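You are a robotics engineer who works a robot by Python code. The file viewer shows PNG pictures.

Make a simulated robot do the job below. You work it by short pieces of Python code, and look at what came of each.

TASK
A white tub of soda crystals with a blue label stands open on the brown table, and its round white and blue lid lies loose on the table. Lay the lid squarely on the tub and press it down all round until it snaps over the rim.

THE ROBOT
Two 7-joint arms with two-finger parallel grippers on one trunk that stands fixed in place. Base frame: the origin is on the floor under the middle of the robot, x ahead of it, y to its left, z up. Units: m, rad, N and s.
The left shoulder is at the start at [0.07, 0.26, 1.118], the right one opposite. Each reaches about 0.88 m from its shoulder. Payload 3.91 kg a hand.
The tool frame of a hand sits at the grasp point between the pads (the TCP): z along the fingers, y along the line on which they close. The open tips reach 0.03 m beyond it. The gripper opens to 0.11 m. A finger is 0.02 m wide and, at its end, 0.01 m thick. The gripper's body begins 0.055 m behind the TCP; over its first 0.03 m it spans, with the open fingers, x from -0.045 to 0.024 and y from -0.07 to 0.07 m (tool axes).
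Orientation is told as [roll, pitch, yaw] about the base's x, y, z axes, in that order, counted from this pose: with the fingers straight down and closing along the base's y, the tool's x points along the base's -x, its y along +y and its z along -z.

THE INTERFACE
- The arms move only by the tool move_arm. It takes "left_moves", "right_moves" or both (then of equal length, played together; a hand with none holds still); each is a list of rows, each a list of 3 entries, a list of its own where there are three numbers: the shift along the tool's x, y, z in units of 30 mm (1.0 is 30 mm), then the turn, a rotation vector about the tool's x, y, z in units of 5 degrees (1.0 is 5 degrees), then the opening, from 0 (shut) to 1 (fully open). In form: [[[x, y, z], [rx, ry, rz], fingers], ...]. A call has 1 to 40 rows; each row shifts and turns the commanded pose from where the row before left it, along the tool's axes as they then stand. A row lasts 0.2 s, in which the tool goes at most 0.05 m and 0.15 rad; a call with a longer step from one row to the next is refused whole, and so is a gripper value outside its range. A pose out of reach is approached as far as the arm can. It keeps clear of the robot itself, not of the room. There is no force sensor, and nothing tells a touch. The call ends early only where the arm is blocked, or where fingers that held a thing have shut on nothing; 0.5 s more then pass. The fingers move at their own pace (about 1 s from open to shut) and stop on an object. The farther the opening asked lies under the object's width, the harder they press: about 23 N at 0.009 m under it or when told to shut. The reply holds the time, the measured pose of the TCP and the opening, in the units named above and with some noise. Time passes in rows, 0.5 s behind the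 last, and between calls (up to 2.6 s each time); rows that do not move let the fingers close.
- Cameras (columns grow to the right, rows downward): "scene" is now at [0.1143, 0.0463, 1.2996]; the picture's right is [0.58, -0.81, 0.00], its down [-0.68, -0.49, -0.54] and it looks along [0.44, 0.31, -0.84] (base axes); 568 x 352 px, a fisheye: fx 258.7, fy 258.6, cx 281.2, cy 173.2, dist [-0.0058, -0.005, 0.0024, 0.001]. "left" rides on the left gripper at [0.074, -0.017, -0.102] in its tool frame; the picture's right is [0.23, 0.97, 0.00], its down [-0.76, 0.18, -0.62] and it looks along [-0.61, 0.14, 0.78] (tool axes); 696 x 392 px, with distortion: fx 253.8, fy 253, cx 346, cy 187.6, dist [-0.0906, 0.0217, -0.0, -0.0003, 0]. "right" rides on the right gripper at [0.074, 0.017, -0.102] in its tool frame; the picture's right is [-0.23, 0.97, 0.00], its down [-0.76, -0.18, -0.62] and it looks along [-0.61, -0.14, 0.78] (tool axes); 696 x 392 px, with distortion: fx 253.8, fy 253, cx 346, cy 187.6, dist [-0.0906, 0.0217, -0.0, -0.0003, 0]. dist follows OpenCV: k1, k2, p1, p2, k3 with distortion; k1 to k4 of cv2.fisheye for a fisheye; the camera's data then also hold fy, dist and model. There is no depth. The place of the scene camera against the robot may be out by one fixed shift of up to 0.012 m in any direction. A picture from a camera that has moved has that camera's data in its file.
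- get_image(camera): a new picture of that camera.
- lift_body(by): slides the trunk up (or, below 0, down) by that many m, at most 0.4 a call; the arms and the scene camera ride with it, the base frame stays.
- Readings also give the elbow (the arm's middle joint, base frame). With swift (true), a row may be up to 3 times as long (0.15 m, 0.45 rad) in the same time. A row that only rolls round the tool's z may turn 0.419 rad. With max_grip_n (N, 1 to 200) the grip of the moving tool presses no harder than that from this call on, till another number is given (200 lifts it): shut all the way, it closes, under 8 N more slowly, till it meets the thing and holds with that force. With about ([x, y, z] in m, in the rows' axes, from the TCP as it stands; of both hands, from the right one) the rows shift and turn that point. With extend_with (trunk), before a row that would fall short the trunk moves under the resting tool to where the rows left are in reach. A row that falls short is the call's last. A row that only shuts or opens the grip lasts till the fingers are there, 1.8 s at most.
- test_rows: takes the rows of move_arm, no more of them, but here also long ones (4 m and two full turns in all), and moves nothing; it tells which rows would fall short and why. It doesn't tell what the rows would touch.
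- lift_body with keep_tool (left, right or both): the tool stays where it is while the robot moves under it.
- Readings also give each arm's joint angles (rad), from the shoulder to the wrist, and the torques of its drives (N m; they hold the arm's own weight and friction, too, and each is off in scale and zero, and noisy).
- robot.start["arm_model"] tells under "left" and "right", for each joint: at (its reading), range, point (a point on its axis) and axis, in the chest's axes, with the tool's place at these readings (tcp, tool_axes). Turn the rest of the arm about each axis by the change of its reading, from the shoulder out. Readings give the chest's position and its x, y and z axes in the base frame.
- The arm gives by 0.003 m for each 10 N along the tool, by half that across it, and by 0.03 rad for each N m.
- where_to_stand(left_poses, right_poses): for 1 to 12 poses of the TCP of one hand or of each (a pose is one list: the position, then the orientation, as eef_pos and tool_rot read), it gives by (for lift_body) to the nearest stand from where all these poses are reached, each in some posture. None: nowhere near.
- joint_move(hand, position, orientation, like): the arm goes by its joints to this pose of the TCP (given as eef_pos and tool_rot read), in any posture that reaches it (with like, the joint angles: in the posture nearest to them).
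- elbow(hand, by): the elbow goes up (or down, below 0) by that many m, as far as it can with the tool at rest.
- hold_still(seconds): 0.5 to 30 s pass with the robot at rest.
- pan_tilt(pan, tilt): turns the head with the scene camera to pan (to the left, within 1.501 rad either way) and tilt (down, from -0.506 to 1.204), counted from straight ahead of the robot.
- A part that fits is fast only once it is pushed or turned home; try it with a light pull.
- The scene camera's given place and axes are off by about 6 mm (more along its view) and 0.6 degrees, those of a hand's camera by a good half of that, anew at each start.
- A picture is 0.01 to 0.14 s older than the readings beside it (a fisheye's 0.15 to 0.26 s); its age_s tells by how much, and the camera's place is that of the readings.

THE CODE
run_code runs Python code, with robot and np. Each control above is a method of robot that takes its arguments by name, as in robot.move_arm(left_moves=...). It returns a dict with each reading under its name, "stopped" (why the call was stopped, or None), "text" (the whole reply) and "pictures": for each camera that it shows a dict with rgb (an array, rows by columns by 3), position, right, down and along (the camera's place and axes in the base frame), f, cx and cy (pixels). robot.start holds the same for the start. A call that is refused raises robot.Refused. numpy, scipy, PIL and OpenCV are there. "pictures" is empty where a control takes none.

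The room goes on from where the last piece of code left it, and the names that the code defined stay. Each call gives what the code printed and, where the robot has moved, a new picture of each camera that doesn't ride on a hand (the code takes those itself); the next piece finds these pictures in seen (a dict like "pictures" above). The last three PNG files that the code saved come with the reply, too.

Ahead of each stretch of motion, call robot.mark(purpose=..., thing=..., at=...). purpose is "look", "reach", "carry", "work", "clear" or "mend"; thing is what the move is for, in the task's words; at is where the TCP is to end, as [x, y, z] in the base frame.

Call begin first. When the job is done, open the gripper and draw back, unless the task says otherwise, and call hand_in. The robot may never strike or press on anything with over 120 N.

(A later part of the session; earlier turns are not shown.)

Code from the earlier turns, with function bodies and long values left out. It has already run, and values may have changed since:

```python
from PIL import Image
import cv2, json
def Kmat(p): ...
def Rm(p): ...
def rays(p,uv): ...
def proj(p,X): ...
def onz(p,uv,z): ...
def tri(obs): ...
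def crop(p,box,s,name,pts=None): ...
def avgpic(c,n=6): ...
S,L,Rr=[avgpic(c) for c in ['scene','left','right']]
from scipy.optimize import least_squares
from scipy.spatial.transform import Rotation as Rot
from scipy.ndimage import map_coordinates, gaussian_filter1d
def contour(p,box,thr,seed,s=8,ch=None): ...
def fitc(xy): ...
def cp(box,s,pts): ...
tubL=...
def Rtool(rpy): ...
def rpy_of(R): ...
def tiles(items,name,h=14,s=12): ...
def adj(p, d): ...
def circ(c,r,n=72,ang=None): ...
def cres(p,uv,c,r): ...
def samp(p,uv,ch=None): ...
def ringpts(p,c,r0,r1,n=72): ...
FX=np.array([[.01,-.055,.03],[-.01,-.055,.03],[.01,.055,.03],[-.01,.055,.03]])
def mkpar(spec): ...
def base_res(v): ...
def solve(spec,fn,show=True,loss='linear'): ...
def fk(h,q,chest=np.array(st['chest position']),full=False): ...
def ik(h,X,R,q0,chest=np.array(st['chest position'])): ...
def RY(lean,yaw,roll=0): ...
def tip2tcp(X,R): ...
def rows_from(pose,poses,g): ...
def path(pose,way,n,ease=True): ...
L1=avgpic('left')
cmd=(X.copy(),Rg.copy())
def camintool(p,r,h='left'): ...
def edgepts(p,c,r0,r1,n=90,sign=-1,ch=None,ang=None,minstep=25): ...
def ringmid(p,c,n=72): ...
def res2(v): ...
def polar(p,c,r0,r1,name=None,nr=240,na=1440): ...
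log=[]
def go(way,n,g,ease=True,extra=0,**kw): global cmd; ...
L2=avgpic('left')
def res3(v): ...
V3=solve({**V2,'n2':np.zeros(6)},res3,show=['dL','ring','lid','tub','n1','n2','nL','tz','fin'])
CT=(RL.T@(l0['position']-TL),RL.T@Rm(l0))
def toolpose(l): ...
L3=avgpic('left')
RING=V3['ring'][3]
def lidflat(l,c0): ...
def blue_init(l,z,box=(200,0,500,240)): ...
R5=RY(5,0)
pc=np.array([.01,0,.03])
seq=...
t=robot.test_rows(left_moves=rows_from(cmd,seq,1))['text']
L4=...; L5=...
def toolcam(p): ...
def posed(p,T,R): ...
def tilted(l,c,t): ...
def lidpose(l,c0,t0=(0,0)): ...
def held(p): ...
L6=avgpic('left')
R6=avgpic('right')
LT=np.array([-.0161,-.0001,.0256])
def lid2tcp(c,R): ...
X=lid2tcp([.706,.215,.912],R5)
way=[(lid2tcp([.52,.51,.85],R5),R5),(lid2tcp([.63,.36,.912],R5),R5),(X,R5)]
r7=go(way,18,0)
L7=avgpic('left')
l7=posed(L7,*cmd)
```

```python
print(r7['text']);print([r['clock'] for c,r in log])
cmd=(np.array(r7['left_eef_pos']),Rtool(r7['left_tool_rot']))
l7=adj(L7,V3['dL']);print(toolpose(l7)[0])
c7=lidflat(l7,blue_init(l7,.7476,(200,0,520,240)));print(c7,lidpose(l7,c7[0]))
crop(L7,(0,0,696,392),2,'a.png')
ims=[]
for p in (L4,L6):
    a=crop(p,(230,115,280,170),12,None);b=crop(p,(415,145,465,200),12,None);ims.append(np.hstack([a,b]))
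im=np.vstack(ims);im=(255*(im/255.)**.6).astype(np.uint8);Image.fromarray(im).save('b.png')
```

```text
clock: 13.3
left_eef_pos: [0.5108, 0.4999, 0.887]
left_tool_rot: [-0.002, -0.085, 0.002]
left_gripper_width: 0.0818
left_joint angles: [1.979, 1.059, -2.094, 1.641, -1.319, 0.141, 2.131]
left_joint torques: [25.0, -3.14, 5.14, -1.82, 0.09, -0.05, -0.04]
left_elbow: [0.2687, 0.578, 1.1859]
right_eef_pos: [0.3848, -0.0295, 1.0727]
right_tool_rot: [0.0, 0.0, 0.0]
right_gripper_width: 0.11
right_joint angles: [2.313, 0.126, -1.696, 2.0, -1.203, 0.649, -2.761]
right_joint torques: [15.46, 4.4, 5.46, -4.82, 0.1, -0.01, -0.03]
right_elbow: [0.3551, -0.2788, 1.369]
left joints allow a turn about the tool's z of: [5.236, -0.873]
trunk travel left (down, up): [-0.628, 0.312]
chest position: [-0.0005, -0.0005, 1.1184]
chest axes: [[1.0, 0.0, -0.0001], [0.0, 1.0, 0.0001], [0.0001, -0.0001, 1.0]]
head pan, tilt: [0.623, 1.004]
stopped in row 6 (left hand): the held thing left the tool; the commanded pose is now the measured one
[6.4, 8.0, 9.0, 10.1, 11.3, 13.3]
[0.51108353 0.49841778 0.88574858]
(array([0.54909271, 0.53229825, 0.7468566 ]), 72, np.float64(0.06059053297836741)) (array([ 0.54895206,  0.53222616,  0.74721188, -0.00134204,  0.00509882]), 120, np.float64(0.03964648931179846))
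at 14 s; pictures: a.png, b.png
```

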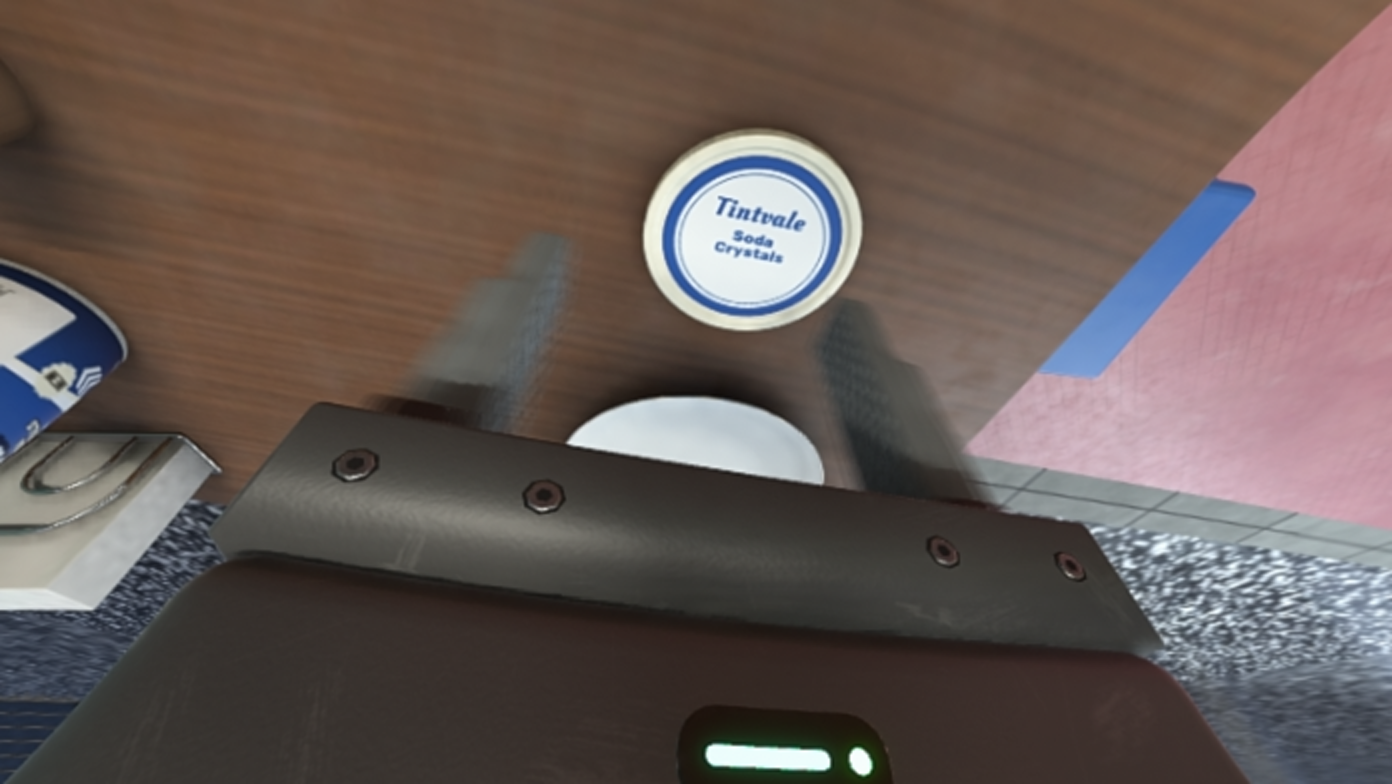

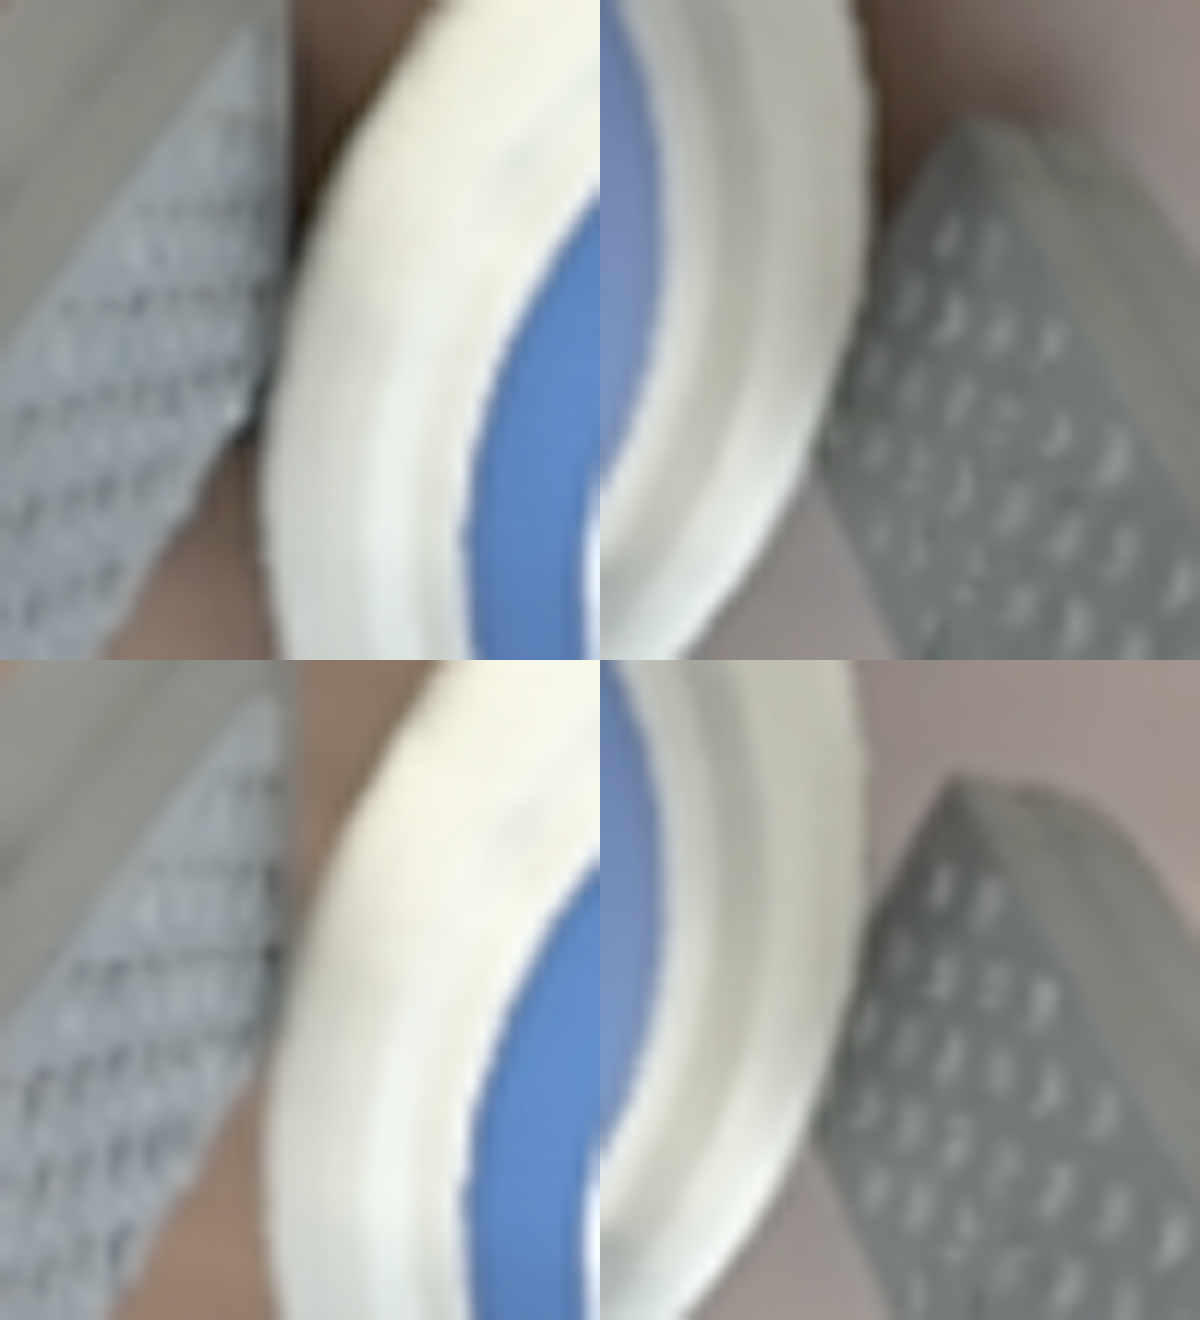

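```python
def topview(l,c,h=.06,n=600):
    xs=np.linspace(-h,h,n);Xg,Yg=np.meshgrid(xs,xs,indexing='ij')
    uv=proj(l,np.c_[c[0]+Xg.ravel(),c[1]+Yg.ravel(),np.full(n*n,c[2])]).reshape(n,n,2).astype(np.float32)
    return cv2.remap(l['rgb'],uv[...,0],uv[...,1],cv2.INTER_CUBIC)
tv={}
for k,p in dict(L1=L1,L2=L2,L3=L3,L4=L4,L5=L5,L6=L6,L7=L7).items():
    l=adj(p,V3['dL']);c=lidflat(l,blue_init(l,.7476,(200,0,520,240)))[0];tv[k]=topview(l,c)
def relrot(a,b):
    def prep(x):
        g=x[...,0].astype(np.float32);g=cv2.GaussianBlur(g,(0,0),3)/cv2.GaussianBlur(g,(0,0),15)-1
        yy,xx=np.mgrid[:600,:600];return g*(np.hypot(xx-299.5,yy-299.5)<160)
    A,B=prep(a),prep(b)
    f=lambda t:(cv2.warpAffine(A,cv2.getRotationMatrix2D((299.5,299.5),t,1),(600,600))*B).sum()
    ts=np.arange(-180,180,2.);t=ts[np.argmax([f(x) for x in ts])];ts=np.arange(t-2,t+2,.05);return ts[np.argmax([f(x) for x in ts])]
print({k:round(float(relrot(tv['L3'],v)),2) for k,v in tv.items()})
im=cv2.resize(tv['L3'],None,fx=2,fy=2,interpolation=cv2.INTER_CUBIC)
for y in range(440,800,40): cv2.line(im,(250,y),(950,y),(255,0,0),1)
Image.fromarray(im).save('a.png')
```

```text
{'L1': 0.0, 'L2': 0.0, 'L3': 0.0, 'L4': 0.0, 'L5': 0.0, 'L6': 0.0, 'L7': 2.6}
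at 14 s; pictures: a.png
```

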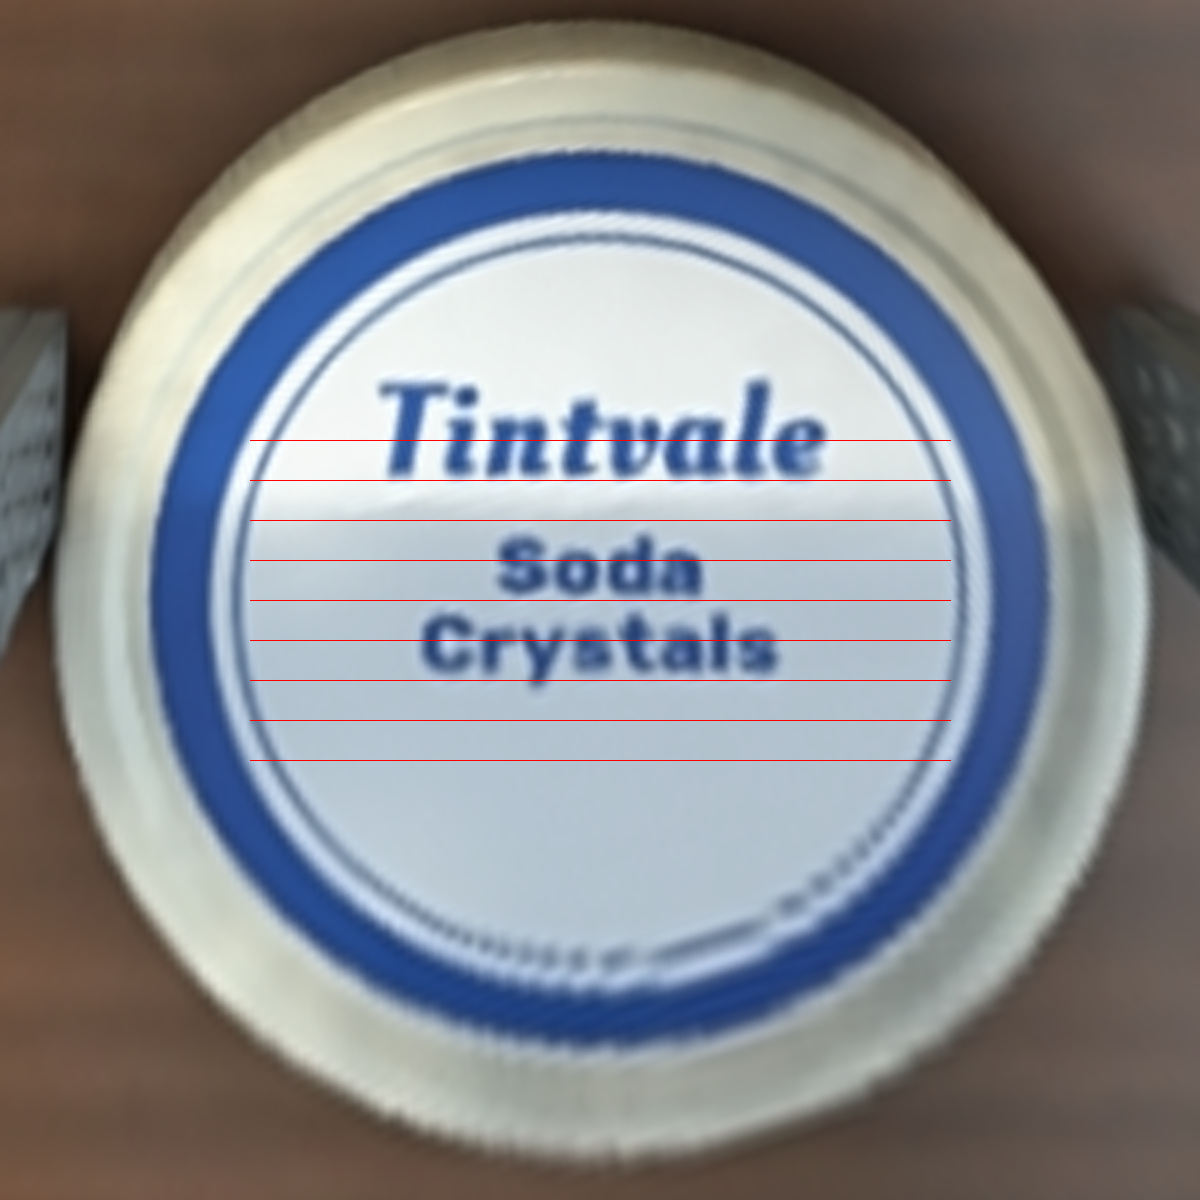

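```python
cmd=(toolpose(l7)[0],Rtool([-.002,-.085,.0015]))
yaw=-12.4;R9=RY(9,yaw);fw=np.array([np.cos(np.radians(yaw)),np.sin(np.radians(yaw)),0]);sd=np.array([-fw[1],fw[0],0])
tipg=np.r_[c7[0][:2],c7[0][2]-.0077+.0026]
X=tip2tcp(tipg-fw*.028+[0,0,.004],R9)
seq=[(X,R9),(tip2tcp(tipg,R9),R9),(tip2tcp([.57,.49,.86],R9),R9),(tip2tcp([.69,.22,.915],R9),R9),(tip2tcp([.712,.0985,.9],R9),R9),(tip2tcp([.712,.0985,.85],R9),R9)]
t=robot.test_rows(left_moves=rows_from(cmd,seq,1))['text'];print(t)
assert t.startswith('every')
robot.mark(purpose='mend',thing='round white and blue lid',at=list(map(float,X)))
r8=go([(X+[-.002,-.003,.04],R9),(X,R9)],10,1)
L8=avgpic('left',4);l8=posed(L8,*cmd)
c8=lidflat(l8,blue_init(l8,.7476));print(c8,'in tool',cmd[1].T@(c8[0]-cmd[0]),'yaw',relrot(tv['L3'],topview(l8,c8[0])),'camtool',toolpose(adj(L8,V3['dL']))[0]-cmd[0])
crop(L8,(220,10,480,250),4,'a.png')
```

```text
every row is in reach
stopped None | pos [0.5171, 0.5404, 0.7774] err mm [-0.1  1.1  2. ] rot [ -0.06  -9.22 -12.32] w 0.11
q [1.744, 1.107, -2.162, 1.497, -0.981, 0.08, 1.763] tau [23.8, -0.67, 5.04, -1.41, 0.46, -0.13, -0.1] chest [-0.0003, -0.0004, 1.1183]
(array([0.54962973, 0.53257879, 0.74511673]), 72, np.float64(0.13491775447989315)) in tool [-0.02801371  0.00038932  0.03508479] yaw 2.5 camtool [-0.00176947 -0.00141496  0.00206756]
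at 19 s; pictures: scene, a.png
```

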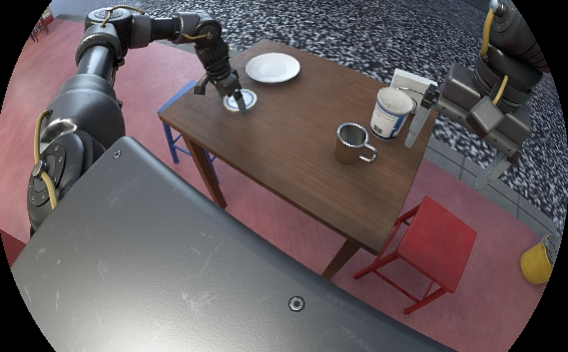

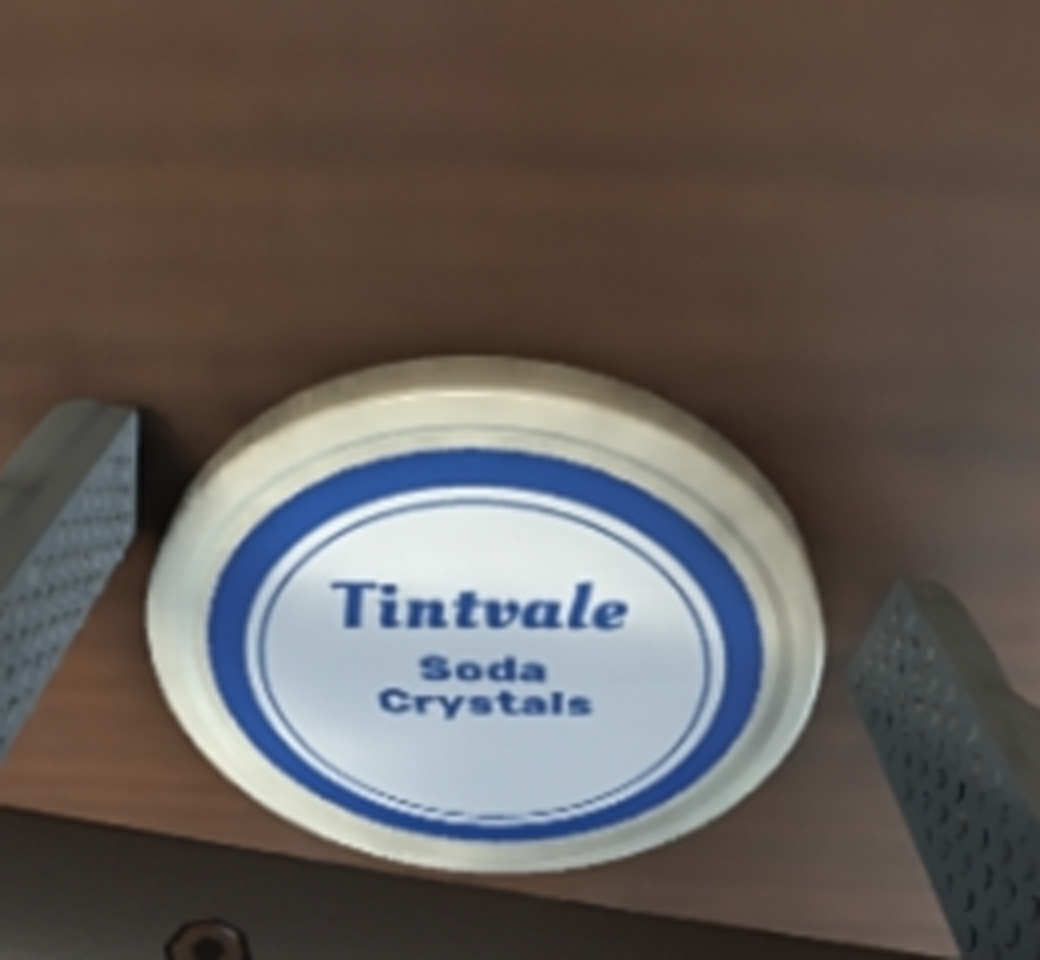

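```python
cmd=(cmd[0]+[0,0,.002],RY(9.17,yaw))
l8=posed(L8,*cmd);c8=lidflat(l8,blue_init(l8,.7476));print(c8)
tipg=np.r_[c8[0][:2],c8[0][2]-.0077+.0024]
X=tip2tcp(tipg+fw*.001,R9)
robot.mark(purpose='mend',thing='round white and blue lid',at=list(map(float,X)))
r9=go([(tip2tcp(tipg-fw*.021+[0,0,.0012],R9),R9),(tip2tcp(tipg-fw*.012,R9),R9),(X,R9)],6,1)
L9=avgpic('left',4);l9=posed(L9,*cmd)
c9=lidflat(l9,blue_init(l9,.7476));print(c9,'in tool',cmd[1].T@(c9[0]-cmd[0]),'yaw',relrot(tv['L3'],topview(l9,c9[0])))
crop(L9,(220,10,480,250),4,'a.png')
```

```text
(array([0.54959771, 0.53256191, 0.74734974]), 72, np.float64(0.08719659758684441))
stopped None | pos [0.5456, 0.5353, 0.7712] err mm [-0.4  1.9 -0.5] rot [  0.06  -9.11 -12.32] w 0.11
q [1.698, 1.023, -2.147, 1.384, -0.963, 0.122, 1.752] tau [24.56, -0.69, 5.1, -1.66, 0.8, 0.07, -0.01] chest [-0.001, -0.0006, 1.1183]
(array([0.56794059, 0.52895977, 0.74701939]), 72, np.float64(0.13867338327427)) in tool [-0.01824813  0.00042075  0.02785863] yaw 3.149999999999996
at 20 s; pictures: scene, a.png
```

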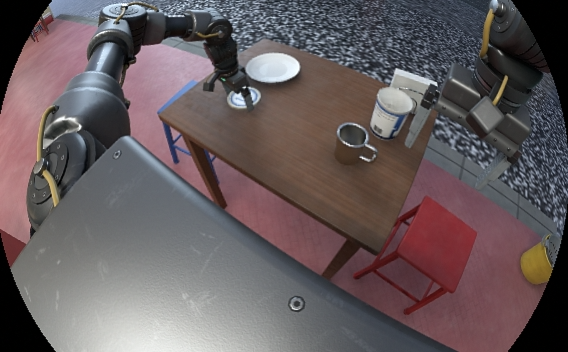

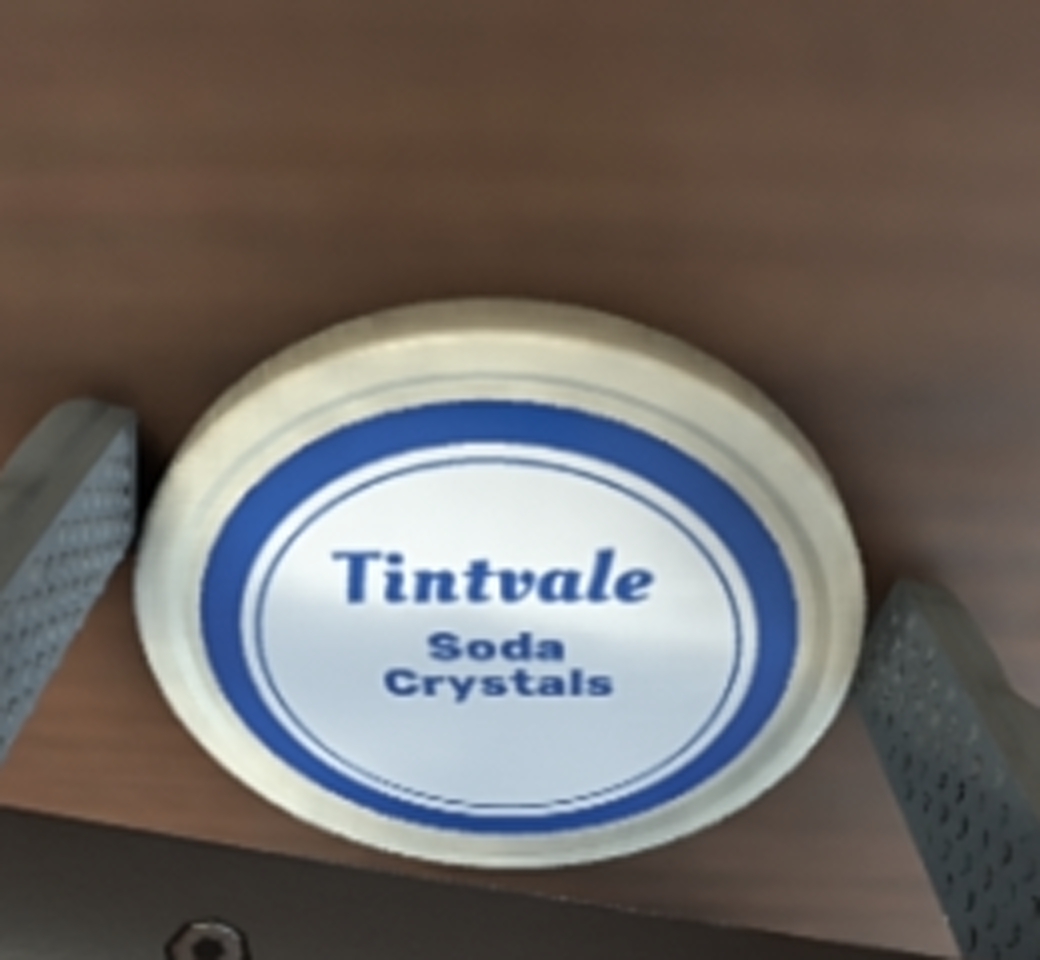

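```python
yaw=-8.7;R9=RY(9,yaw);fw=np.array([np.cos(np.radians(yaw)),np.sin(np.radians(yaw)),0]);sd=np.array([-fw[1],fw[0],0])
tipg=np.r_[c9[0][:2],.7471-.0077+.0024]
X=tip2tcp(tipg+[0,0,.011],R9)
robot.mark(purpose='mend',thing='round white and blue lid',at=list(map(float,X)))
r10=go([(cmd[0]-fw*.001+[0,0,.006],cmd[1]),(X-fw*.012+[0,0,.0005],RY(9,-10.5)),(X,R9)],6,1)
L10=avgpic('left',4);l10=posed(L10,*cmd)
c10=lidflat(l10,blue_init(l10,.7476));print(c10,'in tool',cmd[1].T@(c10[0]-cmd[0]),'yaw',relrot(tv['L3'],topview(l10,c10[0])))
crop(L10,(220,10,480,250),4,'a.png')
```

```text
stopped None | pos [0.5637, 0.532, 0.7818] err mm [ 0.4  2.3 -0.6] rot [ 0.   -8.88 -8.65] w 0.11
q [1.7, 0.977, -2.122, 1.326, -1.0, 0.14, 1.808] tau [27.1, 0.39, 5.02, -1.71, 0.47, -0.19, 0.0] chest [-0.0004, -0.0002, 1.1183]
(array([0.56785848, 0.52901083, 0.74794285]), 72, np.float64(0.07367052637450724)) in tool [0.00084761 0.00003805 0.03478345] yaw 3.5499999999999945
at 22 s; pictures: scene, a.png
```

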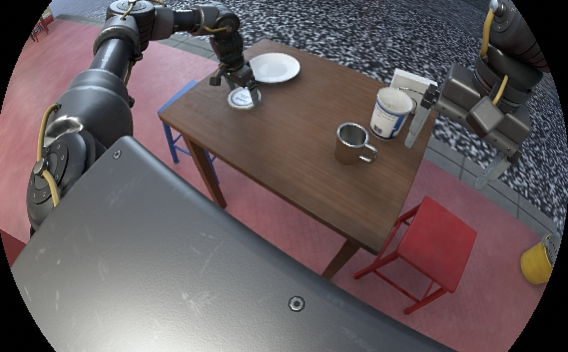

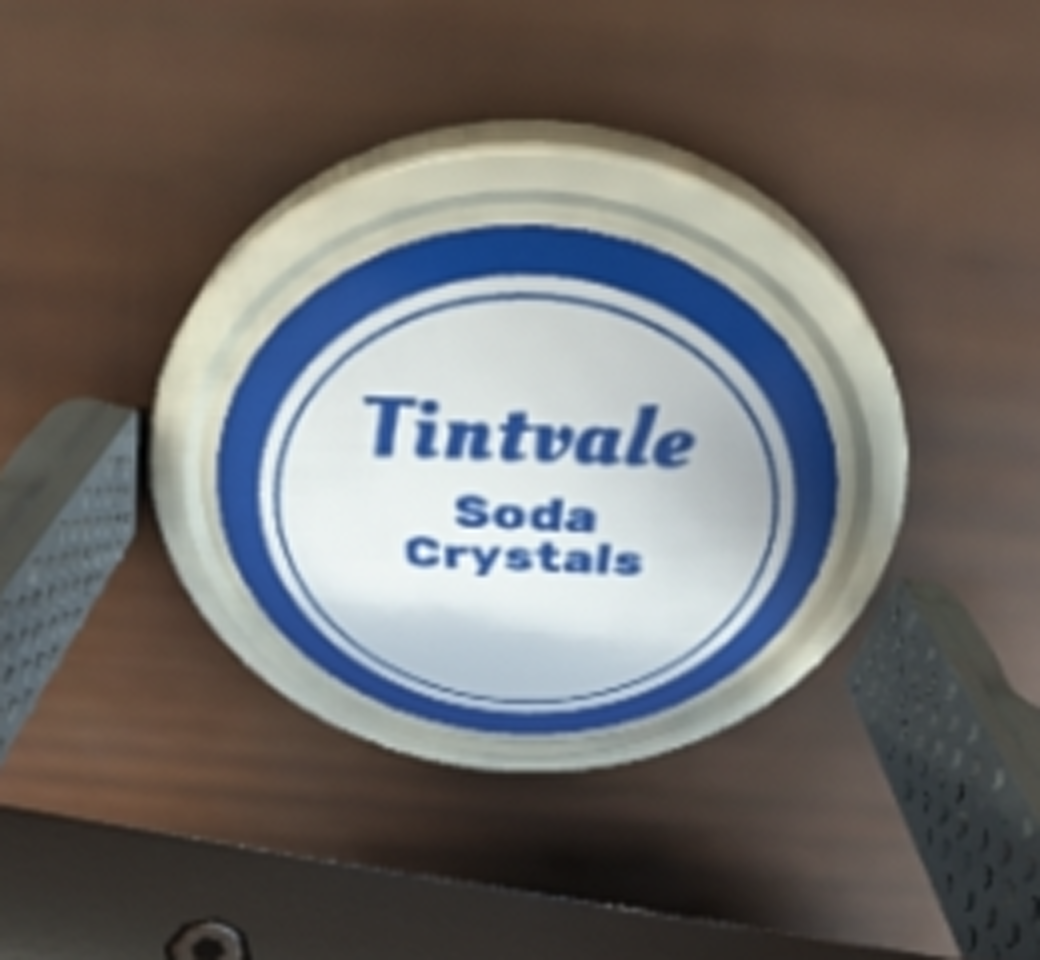

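```python
X=cmd[0]+[0,0,-.0107]+sd*.0001
robot.mark(purpose='mend',thing='round white and blue lid',at=list(map(float,X)))
r11=go([(X,R9)],4,1)
L11=avgpic('left',4);l11=posed(L11,*cmd)
c11=lidflat(l11,blue_init(l11,.7476));print(c11,'in tool',cmd[1].T@(c11[0]-cmd[0]),'yaw',relrot(tv['L3'],topview(l11,c11[0])),lidpose(l11,c11[0]))
crop(L11,(220,10,480,250),4,'a.png')
```

```text
stopped None | pos [0.5625, 0.5307, 0.7714] err mm [-0.8  0.9 -0.3] rot [ 0.   -8.88 -8.65] w 0.11
q [1.674, 0.97, -2.121, 1.312, -0.979, 0.136, 1.806] tau [26.83, 0.08, 4.68, -2.46, 0.22, -0.09, -0.03] chest [-0.0007, -0.0006, 1.1183]
(array([0.56820878, 0.5289835 , 0.74732265]), 72, np.float64(0.09755090090505177)) in tool [-0.0010753  -0.00003597  0.02488256] yaw 2.6 (array([ 0.56812873,  0.52900092,  0.74746057, -0.00201689,  0.0035584 ]), 120, np.float64(0.06208377990326599))
at 23 s; pictures: scene, a.png
```

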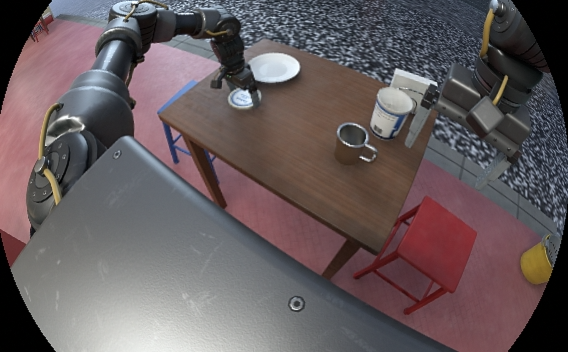

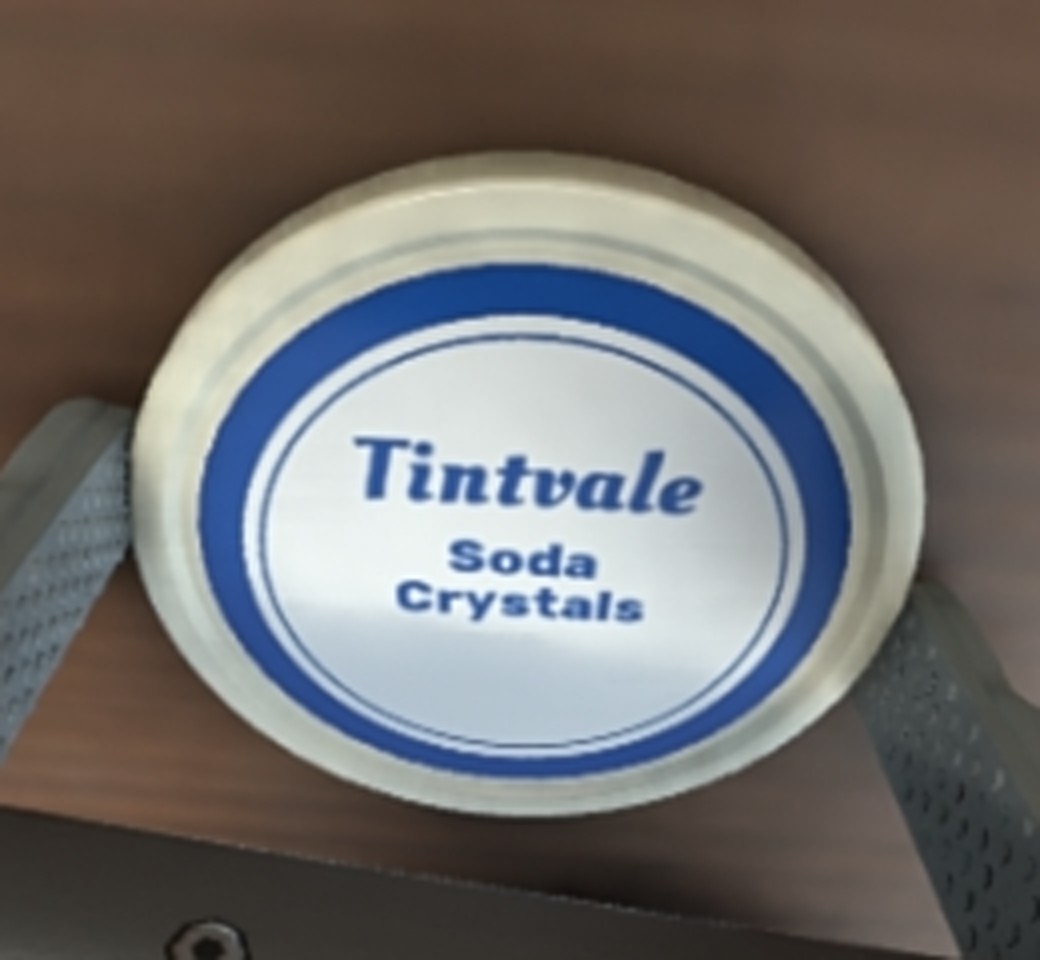

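```python
LT=np.array([-.001,0,.0248])
def held(p):
    l=posed(p,*cmd);x,n,s=lidpose(l,cmd[0]+cmd[1]@LT)
    print('lid',np.round(x[:3],4),'tilt deg',np.round(np.degrees(x[3:]),2),n,round(s,3),'in tool',np.round(cmd[1].T@(x[:3]-cmd[0]),4));return x
X=lid2tcp([.700,.215,.912],R9)
way=[(lid2tcp([.572,.52,.80],R9),R9),(lid2tcp([.59,.48,.855],R9),R9),(lid2tcp([.645,.35,.905],R9),R9),(X,R9)]
t=robot.test_rows(left_moves=rows_from(cmd,path(cmd,way,20),0))['text'];print(t)
r12=go([cmd],1,0,max_grip_n=10)
L12=avgpic('left',2);x=held(L12);lt=cmd[1].T@(x[:3]-cmd[0])
assert t.startswith('every') and np.linalg.norm(lt-LT)<.001 and r12['left_gripper_width']>.106
LT=lt
robot.mark(purpose='carry',thing='round white and blue lid',at=list(map(float,X)))
r13=go(way,20,0)
L13=avgpic('left',4);cmd13=cmd
l13=posed(L13,*cmd)
crop(L13,(60,0,460,240),3,'a.png',proj(l13,circ(V3['tub'][:3],V3['tub'][3])))
crop(L13,(90,0,290,200),6,'b.png')
held(L13)
```

```text
every row is in reach
stopped None | pos [0.5625, 0.531, 0.7714] err mm [-0.8  1.2 -0.3] rot [ 0.   -8.88 -8.65] w 0.1094
q [1.674, 0.972, -2.121, 1.314, -0.981, 0.136, 1.806] tau [26.53, 0.01, 5.3, -1.93, 0.43, -0.16, 0.06] chest [-0.0005, -0.0003, 1.1183]
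lid [0.5682 0.529  0.7475] tilt deg [-0.08  0.18] 120 0.059 in tool [-0.0011 -0.      0.0247]
stopped None | pos [0.6972, 0.2176, 0.9346] err mm [ 2.   1.9 -1.7] rot [ 0.   -8.88 -8.65] w 0.1093
q [1.85, 0.225, -2.005, 0.942, -1.29, 0.354, 2.161] tau [37.81, 0.65, 3.59, -2.8, 0.21, -0.12, -0.02] chest [-0.0003, -0.0004, 1.118]
lid [0.7001 0.215  0.9121] tilt deg [-0.09  0.18] 120 0.058 in tool [-0.0011 -0.      0.0247]
at 28 s; pictures: scene, a.png, b.png
```

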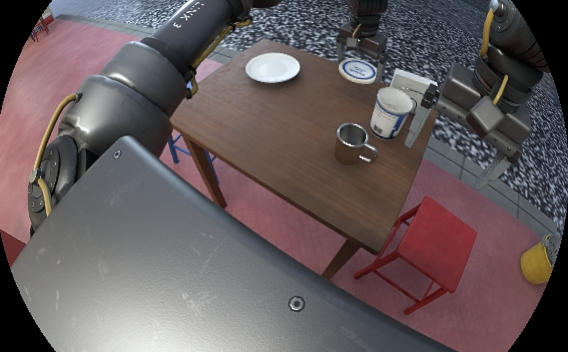

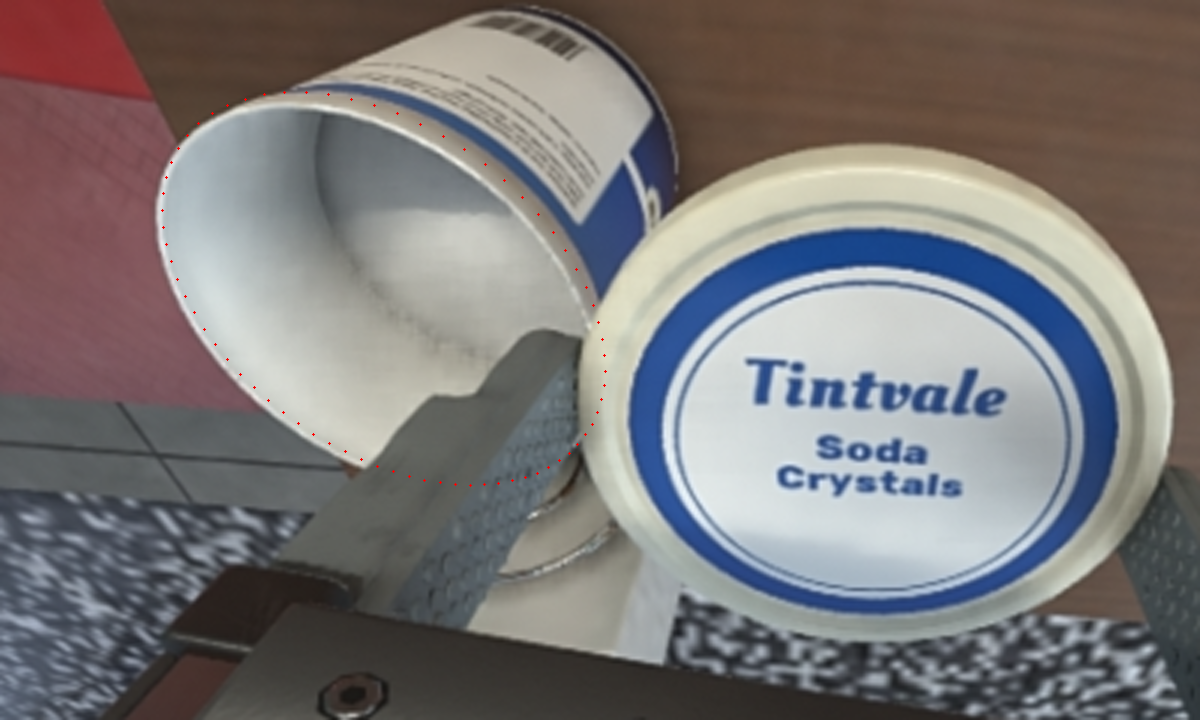

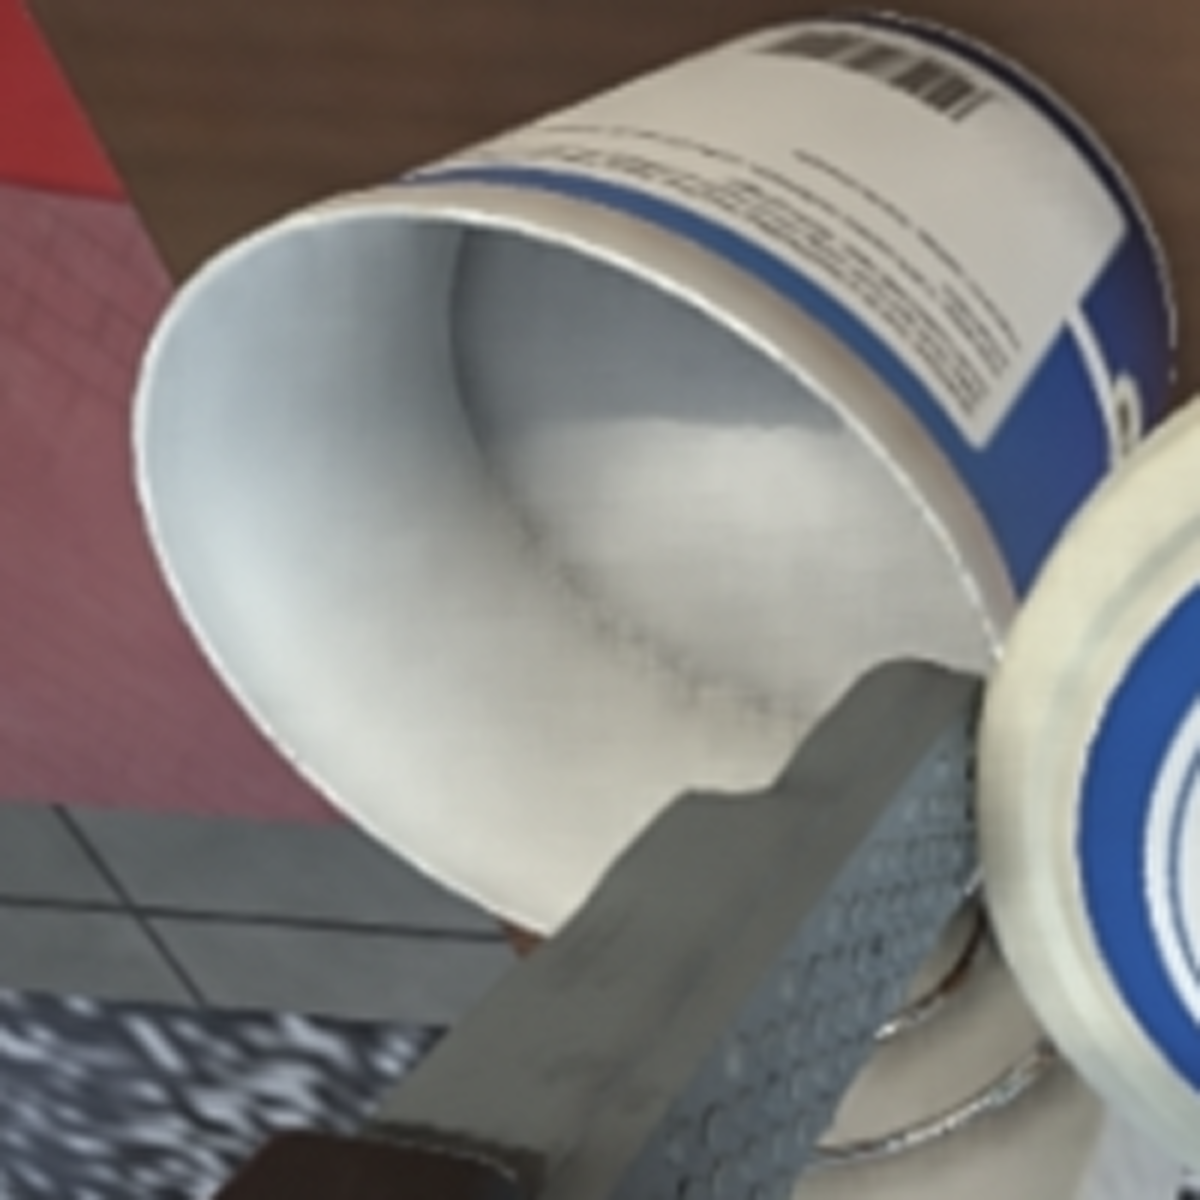

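```python
from scipy.ndimage import map_coordinates
def snap(p,uv0,mode='ridge',w=4,ch=None,sig=.8):
    # refine an ordered curve along its normals
    t=np.gradient(uv0,axis=0);n=np.c_[t[:,1],-t[:,0]];n/=np.linalg.norm(n,axis=1)[:,None]
    n*=np.sign(((uv0-uv0.mean(0))*n).sum(1).mean())
    s=np.arange(-w-2,w+2.01,.1);out=[];sc=[]
    for u,m in zip(uv0,n):
        g=samp(p,u+s[:,None]*m,ch)
        if np.isnan(g).any(): continue
        d={'ridge':lambda:-gaussian_filter1d(g,sig*10,order=2,mode='nearest'),'fall':lambda:-gaussian_filter1d(g,sig*10,order=1,mode='nearest'),'rise':lambda:gaussian_filter1d(g,sig*10,order=1,mode='nearest')}[mode]()
        i=20+np.argmax(d[20:-20]);out.append(u+s[i]*m)
    return np.array(out)
man=cp((90,0),6,[(998,655),(965,575),(900,480),(830,403),(740,330),(640,270),(520,225),(420,210),(330,215),(250,240),(180,300),(143,390),(148,500),(190,620),(260,730),(350,820),(450,885),(530,928)])
x,y,r,s=fitc(onz(l13,man,.8645)[:,:2]);print(x,y,r,s)
Xm=onz(l13,man,.8645);print(np.degrees(np.arctan2(Xm[:,1]-y,Xm[:,0]-x)).round())
near13=snap(L13,proj(l13,circ([x,y,.8645],r,ang=np.radians(np.arange(108,200,3)))),'ridge',2)
far13=snap(L13,proj(l13,circ([x,y,.8645],r+.0007,ang=np.radians(np.arange(215,325,3)))),'fall',2.5)
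base13=cp((90,0),6,[(830,12),(880,10),(940,24),(1000,60),(1060,115),(1120,190),(1158,265),(1175,330)])
print(fitc(onz(l13,base13,.741)[:,:2]))
l0=adj(L,V3['dL']+V3['nL'])
x0,y0,r0,_=fitc(onz(l0,tubL,.8645)[:,:2]);Xm=onz(l0,tubL,.8645);print(np.degrees(np.arctan2(Xm[:,1]-y0,Xm[:,0]-x0)).round())
near0=snap(L,proj(l0,circ([x0,y0,.8645],r0,ang=np.radians(np.arange(105,185,4)))),'ridge',2)
far0=snap(L,proj(l0,circ([x0,y0,.8645],r0,ang=np.radians(np.arange(215,335,4)))),'fall',2)
print('readings-cmd',[np.round((np.array(r['left_eef_pos'])-c[0])*1000,1) for c,r in log[-5:]],'cam',[np.round((toolpose(adj(p,V3['dL']))[0]-c[0])*1000,1) for p,(c,r) in zip([L9,L10,L11,L12,L13],log[-5:])])
def shifted(l,d): q=dict(l);q['position']=l['position']+d;return q
def rest(v):
    a=adj(l0,v['n0']);c=v['c'];o=[v['n0']/np.r_[[.001]*3,[.002]*3],(v['dr']-.0007)/.0003]
    o+=[cres(l13,near13,c,v['r'][0])/.5,cres(l13,far13,c,v['r'][0]+v['dr'][0])/.5,cres(a,near0,c,v['r'][0])/.7,(cres(a,far0,c,v['r'][0]+v['dr'][0])-.2)/.7]
    o+=[cres(l13,base13,np.r_[c[:2],.741],v['rb'][0])/.7]
    return o
VT=solve(dict(c=[x,y,.8645],r=[r],dr=[.0007],rb=[.047],n0=np.zeros(6)),rest)
print([round(float(np.std(a)),2) for a in rest(VT)])
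crop(L13,(90,0,290,200),6,'b.png',np.vstack([near13,far13,proj(l13,circ(np.r_[VT['c'][:2],.741],VT['rb'][0]))]))
crop(L,(90,90,220,210),8,'a.png',np.vstack([near0,far0]))
```

```text
0.7102302725162497 0.09598746454974955 0.05146869664240921 0.00030009836180711253
[  96.  107.  121.  132.  144.  155.  169.  180. -169. -158. -144. -128. -111.  -93.  -76.  -59.  -43.  -30.]
(np.float64(0.712719619793744), np.float64(0.0923369925029443), np.float64(0.04925693352173112), np.float64(0.0005258597558154142))
[-112. -129. -147. -164.  178.  162.  146.  128.  107.  -91.  -71.  -51.  -32.]
readings-cmd [array([-0.4,  1.9, -0.5]), array([ 0.4,  2.3, -0.6]), array([-0.8,  0.9, -0.3]), array([-0.8,  1.2, -0.3]), array([ 2. ,  1.9, -1.7])] cam [array([-1.5,  0.1,  0.5]), array([-1.4, -0.6, -2.8]), array([-1.4, -0.9, -1.8]), array([-1.3, -0.7, -1.9]), array([ 0.3, -0.3, -2. ])]
cost 20.253429318216316 133
c [0.7115 0.0944 0.8622] +- [0.0008 0.0009 0.0012]
r [0.0522] +- [0.0004]
dr [0.0004] +- [0.0002]
rb [0.0474] +- [0.001]
n0 [-0.0003  0.0003 -0.0009 -0.0006 -0.0026 -0.0011] +- [0.0009 0.0008 0.0009 0.0017 0.0014 0.0017]
[0.49, 0.0, 0.27, 0.19, 0.32, 0.19, 1.0]
at 28 s; pictures: b.png, a.png
```

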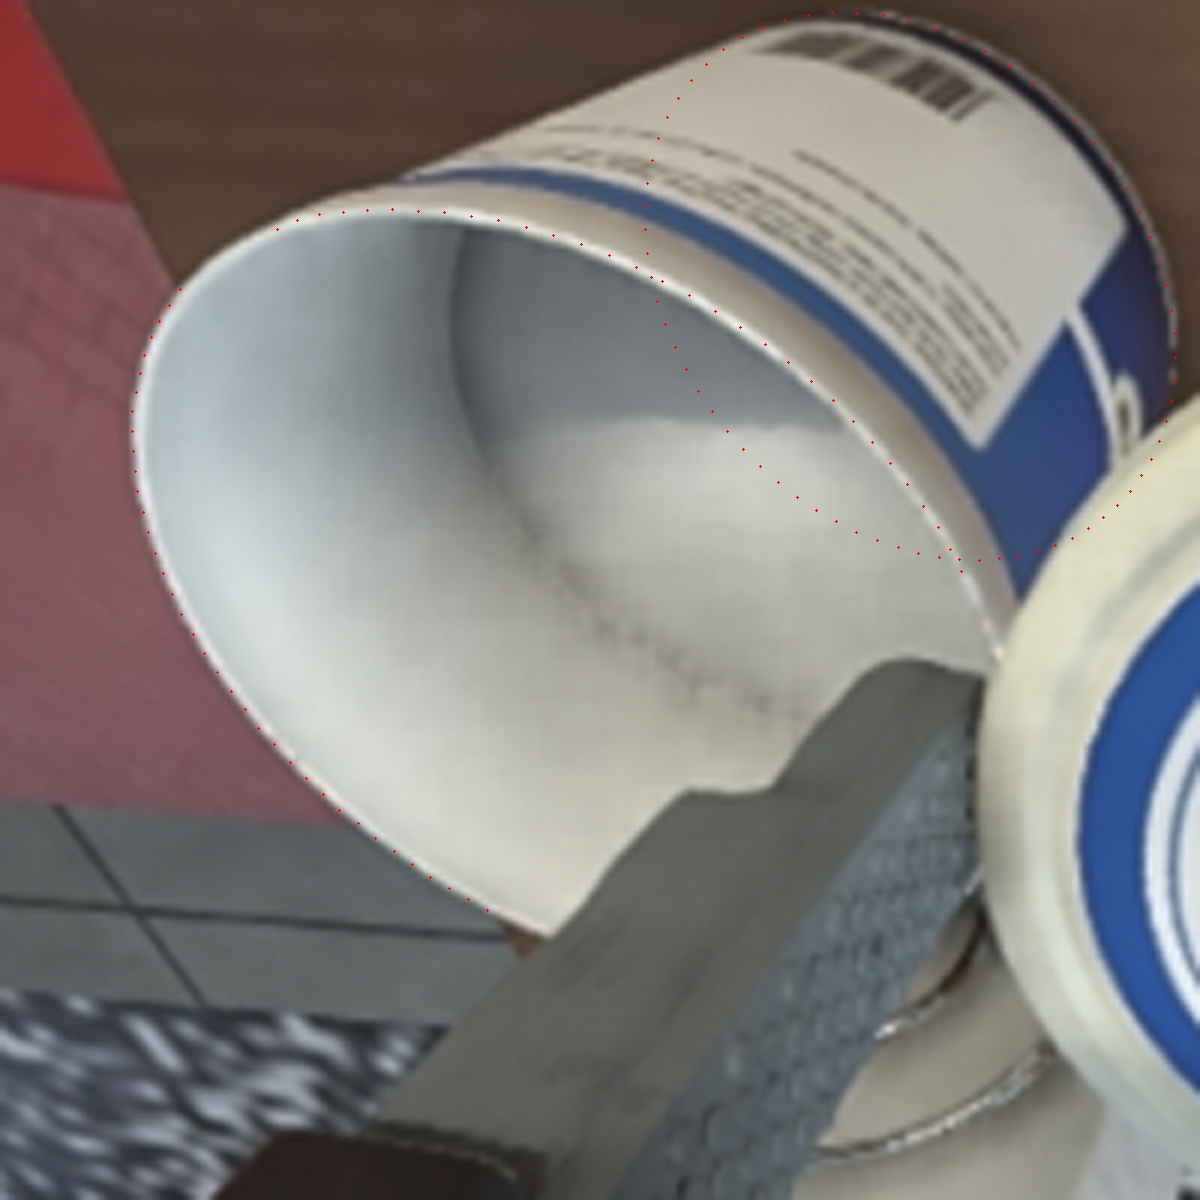

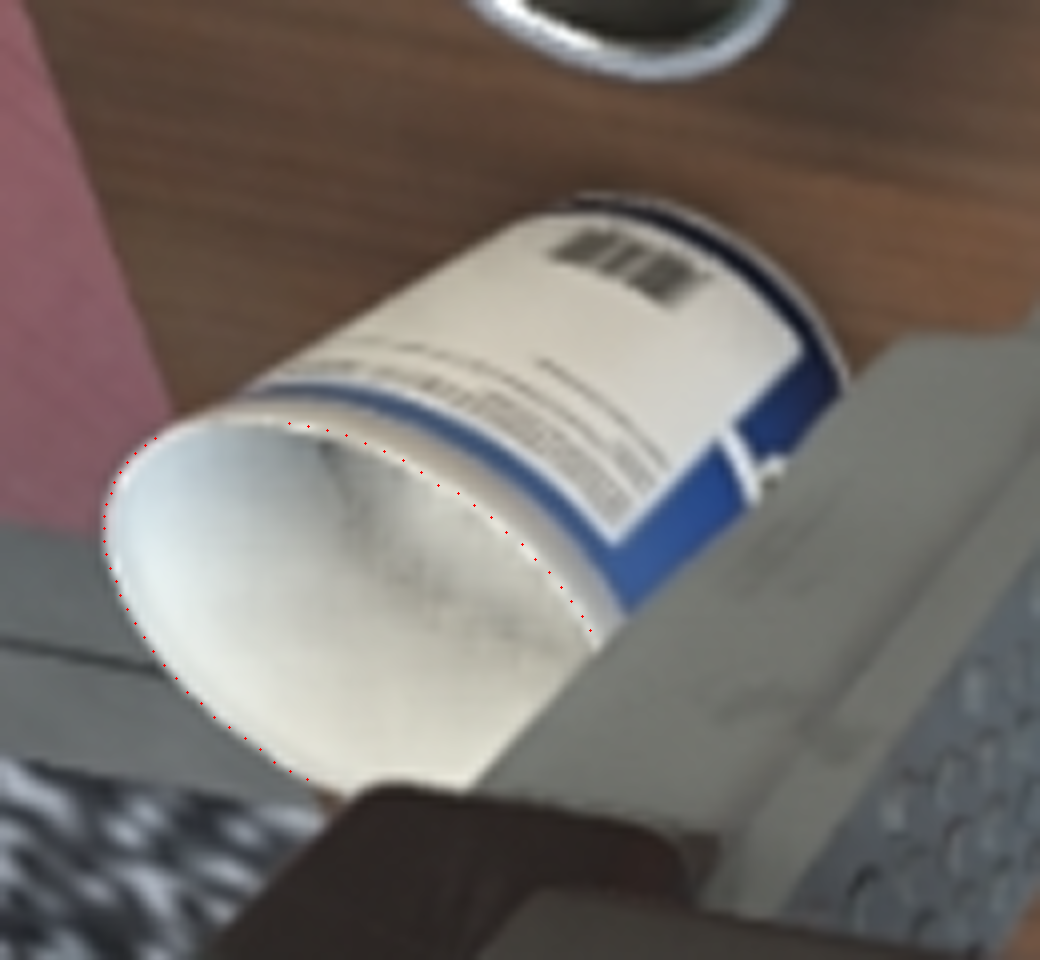

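```python
X=lid2tcp([.7112,.0948,.903],R9)
t=robot.test_rows(left_moves=rows_from(cmd,[(X,R9),(X+[.003,-.002,-.06],R9)],0))['text'];print(t);assert t.startswith('every')
robot.mark(purpose='carry',thing='round white and blue lid',at=list(map(float,X)))
r14=go([(X,R9)],9,0)
L14=avgpic('left',4);cmd14=cmd;l14=posed(L14,*cmd);held(L14)
crop(L14,(230,0,480,130),5,'a.png',proj(l14,circ(VT['c'],VT['r'][0])))
S14=avgpic('scene',4);crop(S14,(350,40,450,150),8,'b.png')
```

```text
every row is in reach
stopped None | pos [0.7075, 0.096, 0.9276] err mm [1.2 0.4 0.4] rot [ 0.   -8.88 -8.65] w 0.1093
q [1.798, -0.117, -2.112, 0.599, -1.285, 0.508, 2.192] tau [38.54, 2.67, 2.23, -3.19, 0.3, -0.21, 0.02] chest [-0.0004, -0.0007, 1.1187]
lid [0.7112 0.0948 0.903 ] tilt deg [-0.09  0.19] 120 0.058 in tool [-0.0011 -0.      0.0247]
at 30 s; pictures: scene, a.png, b.png
```

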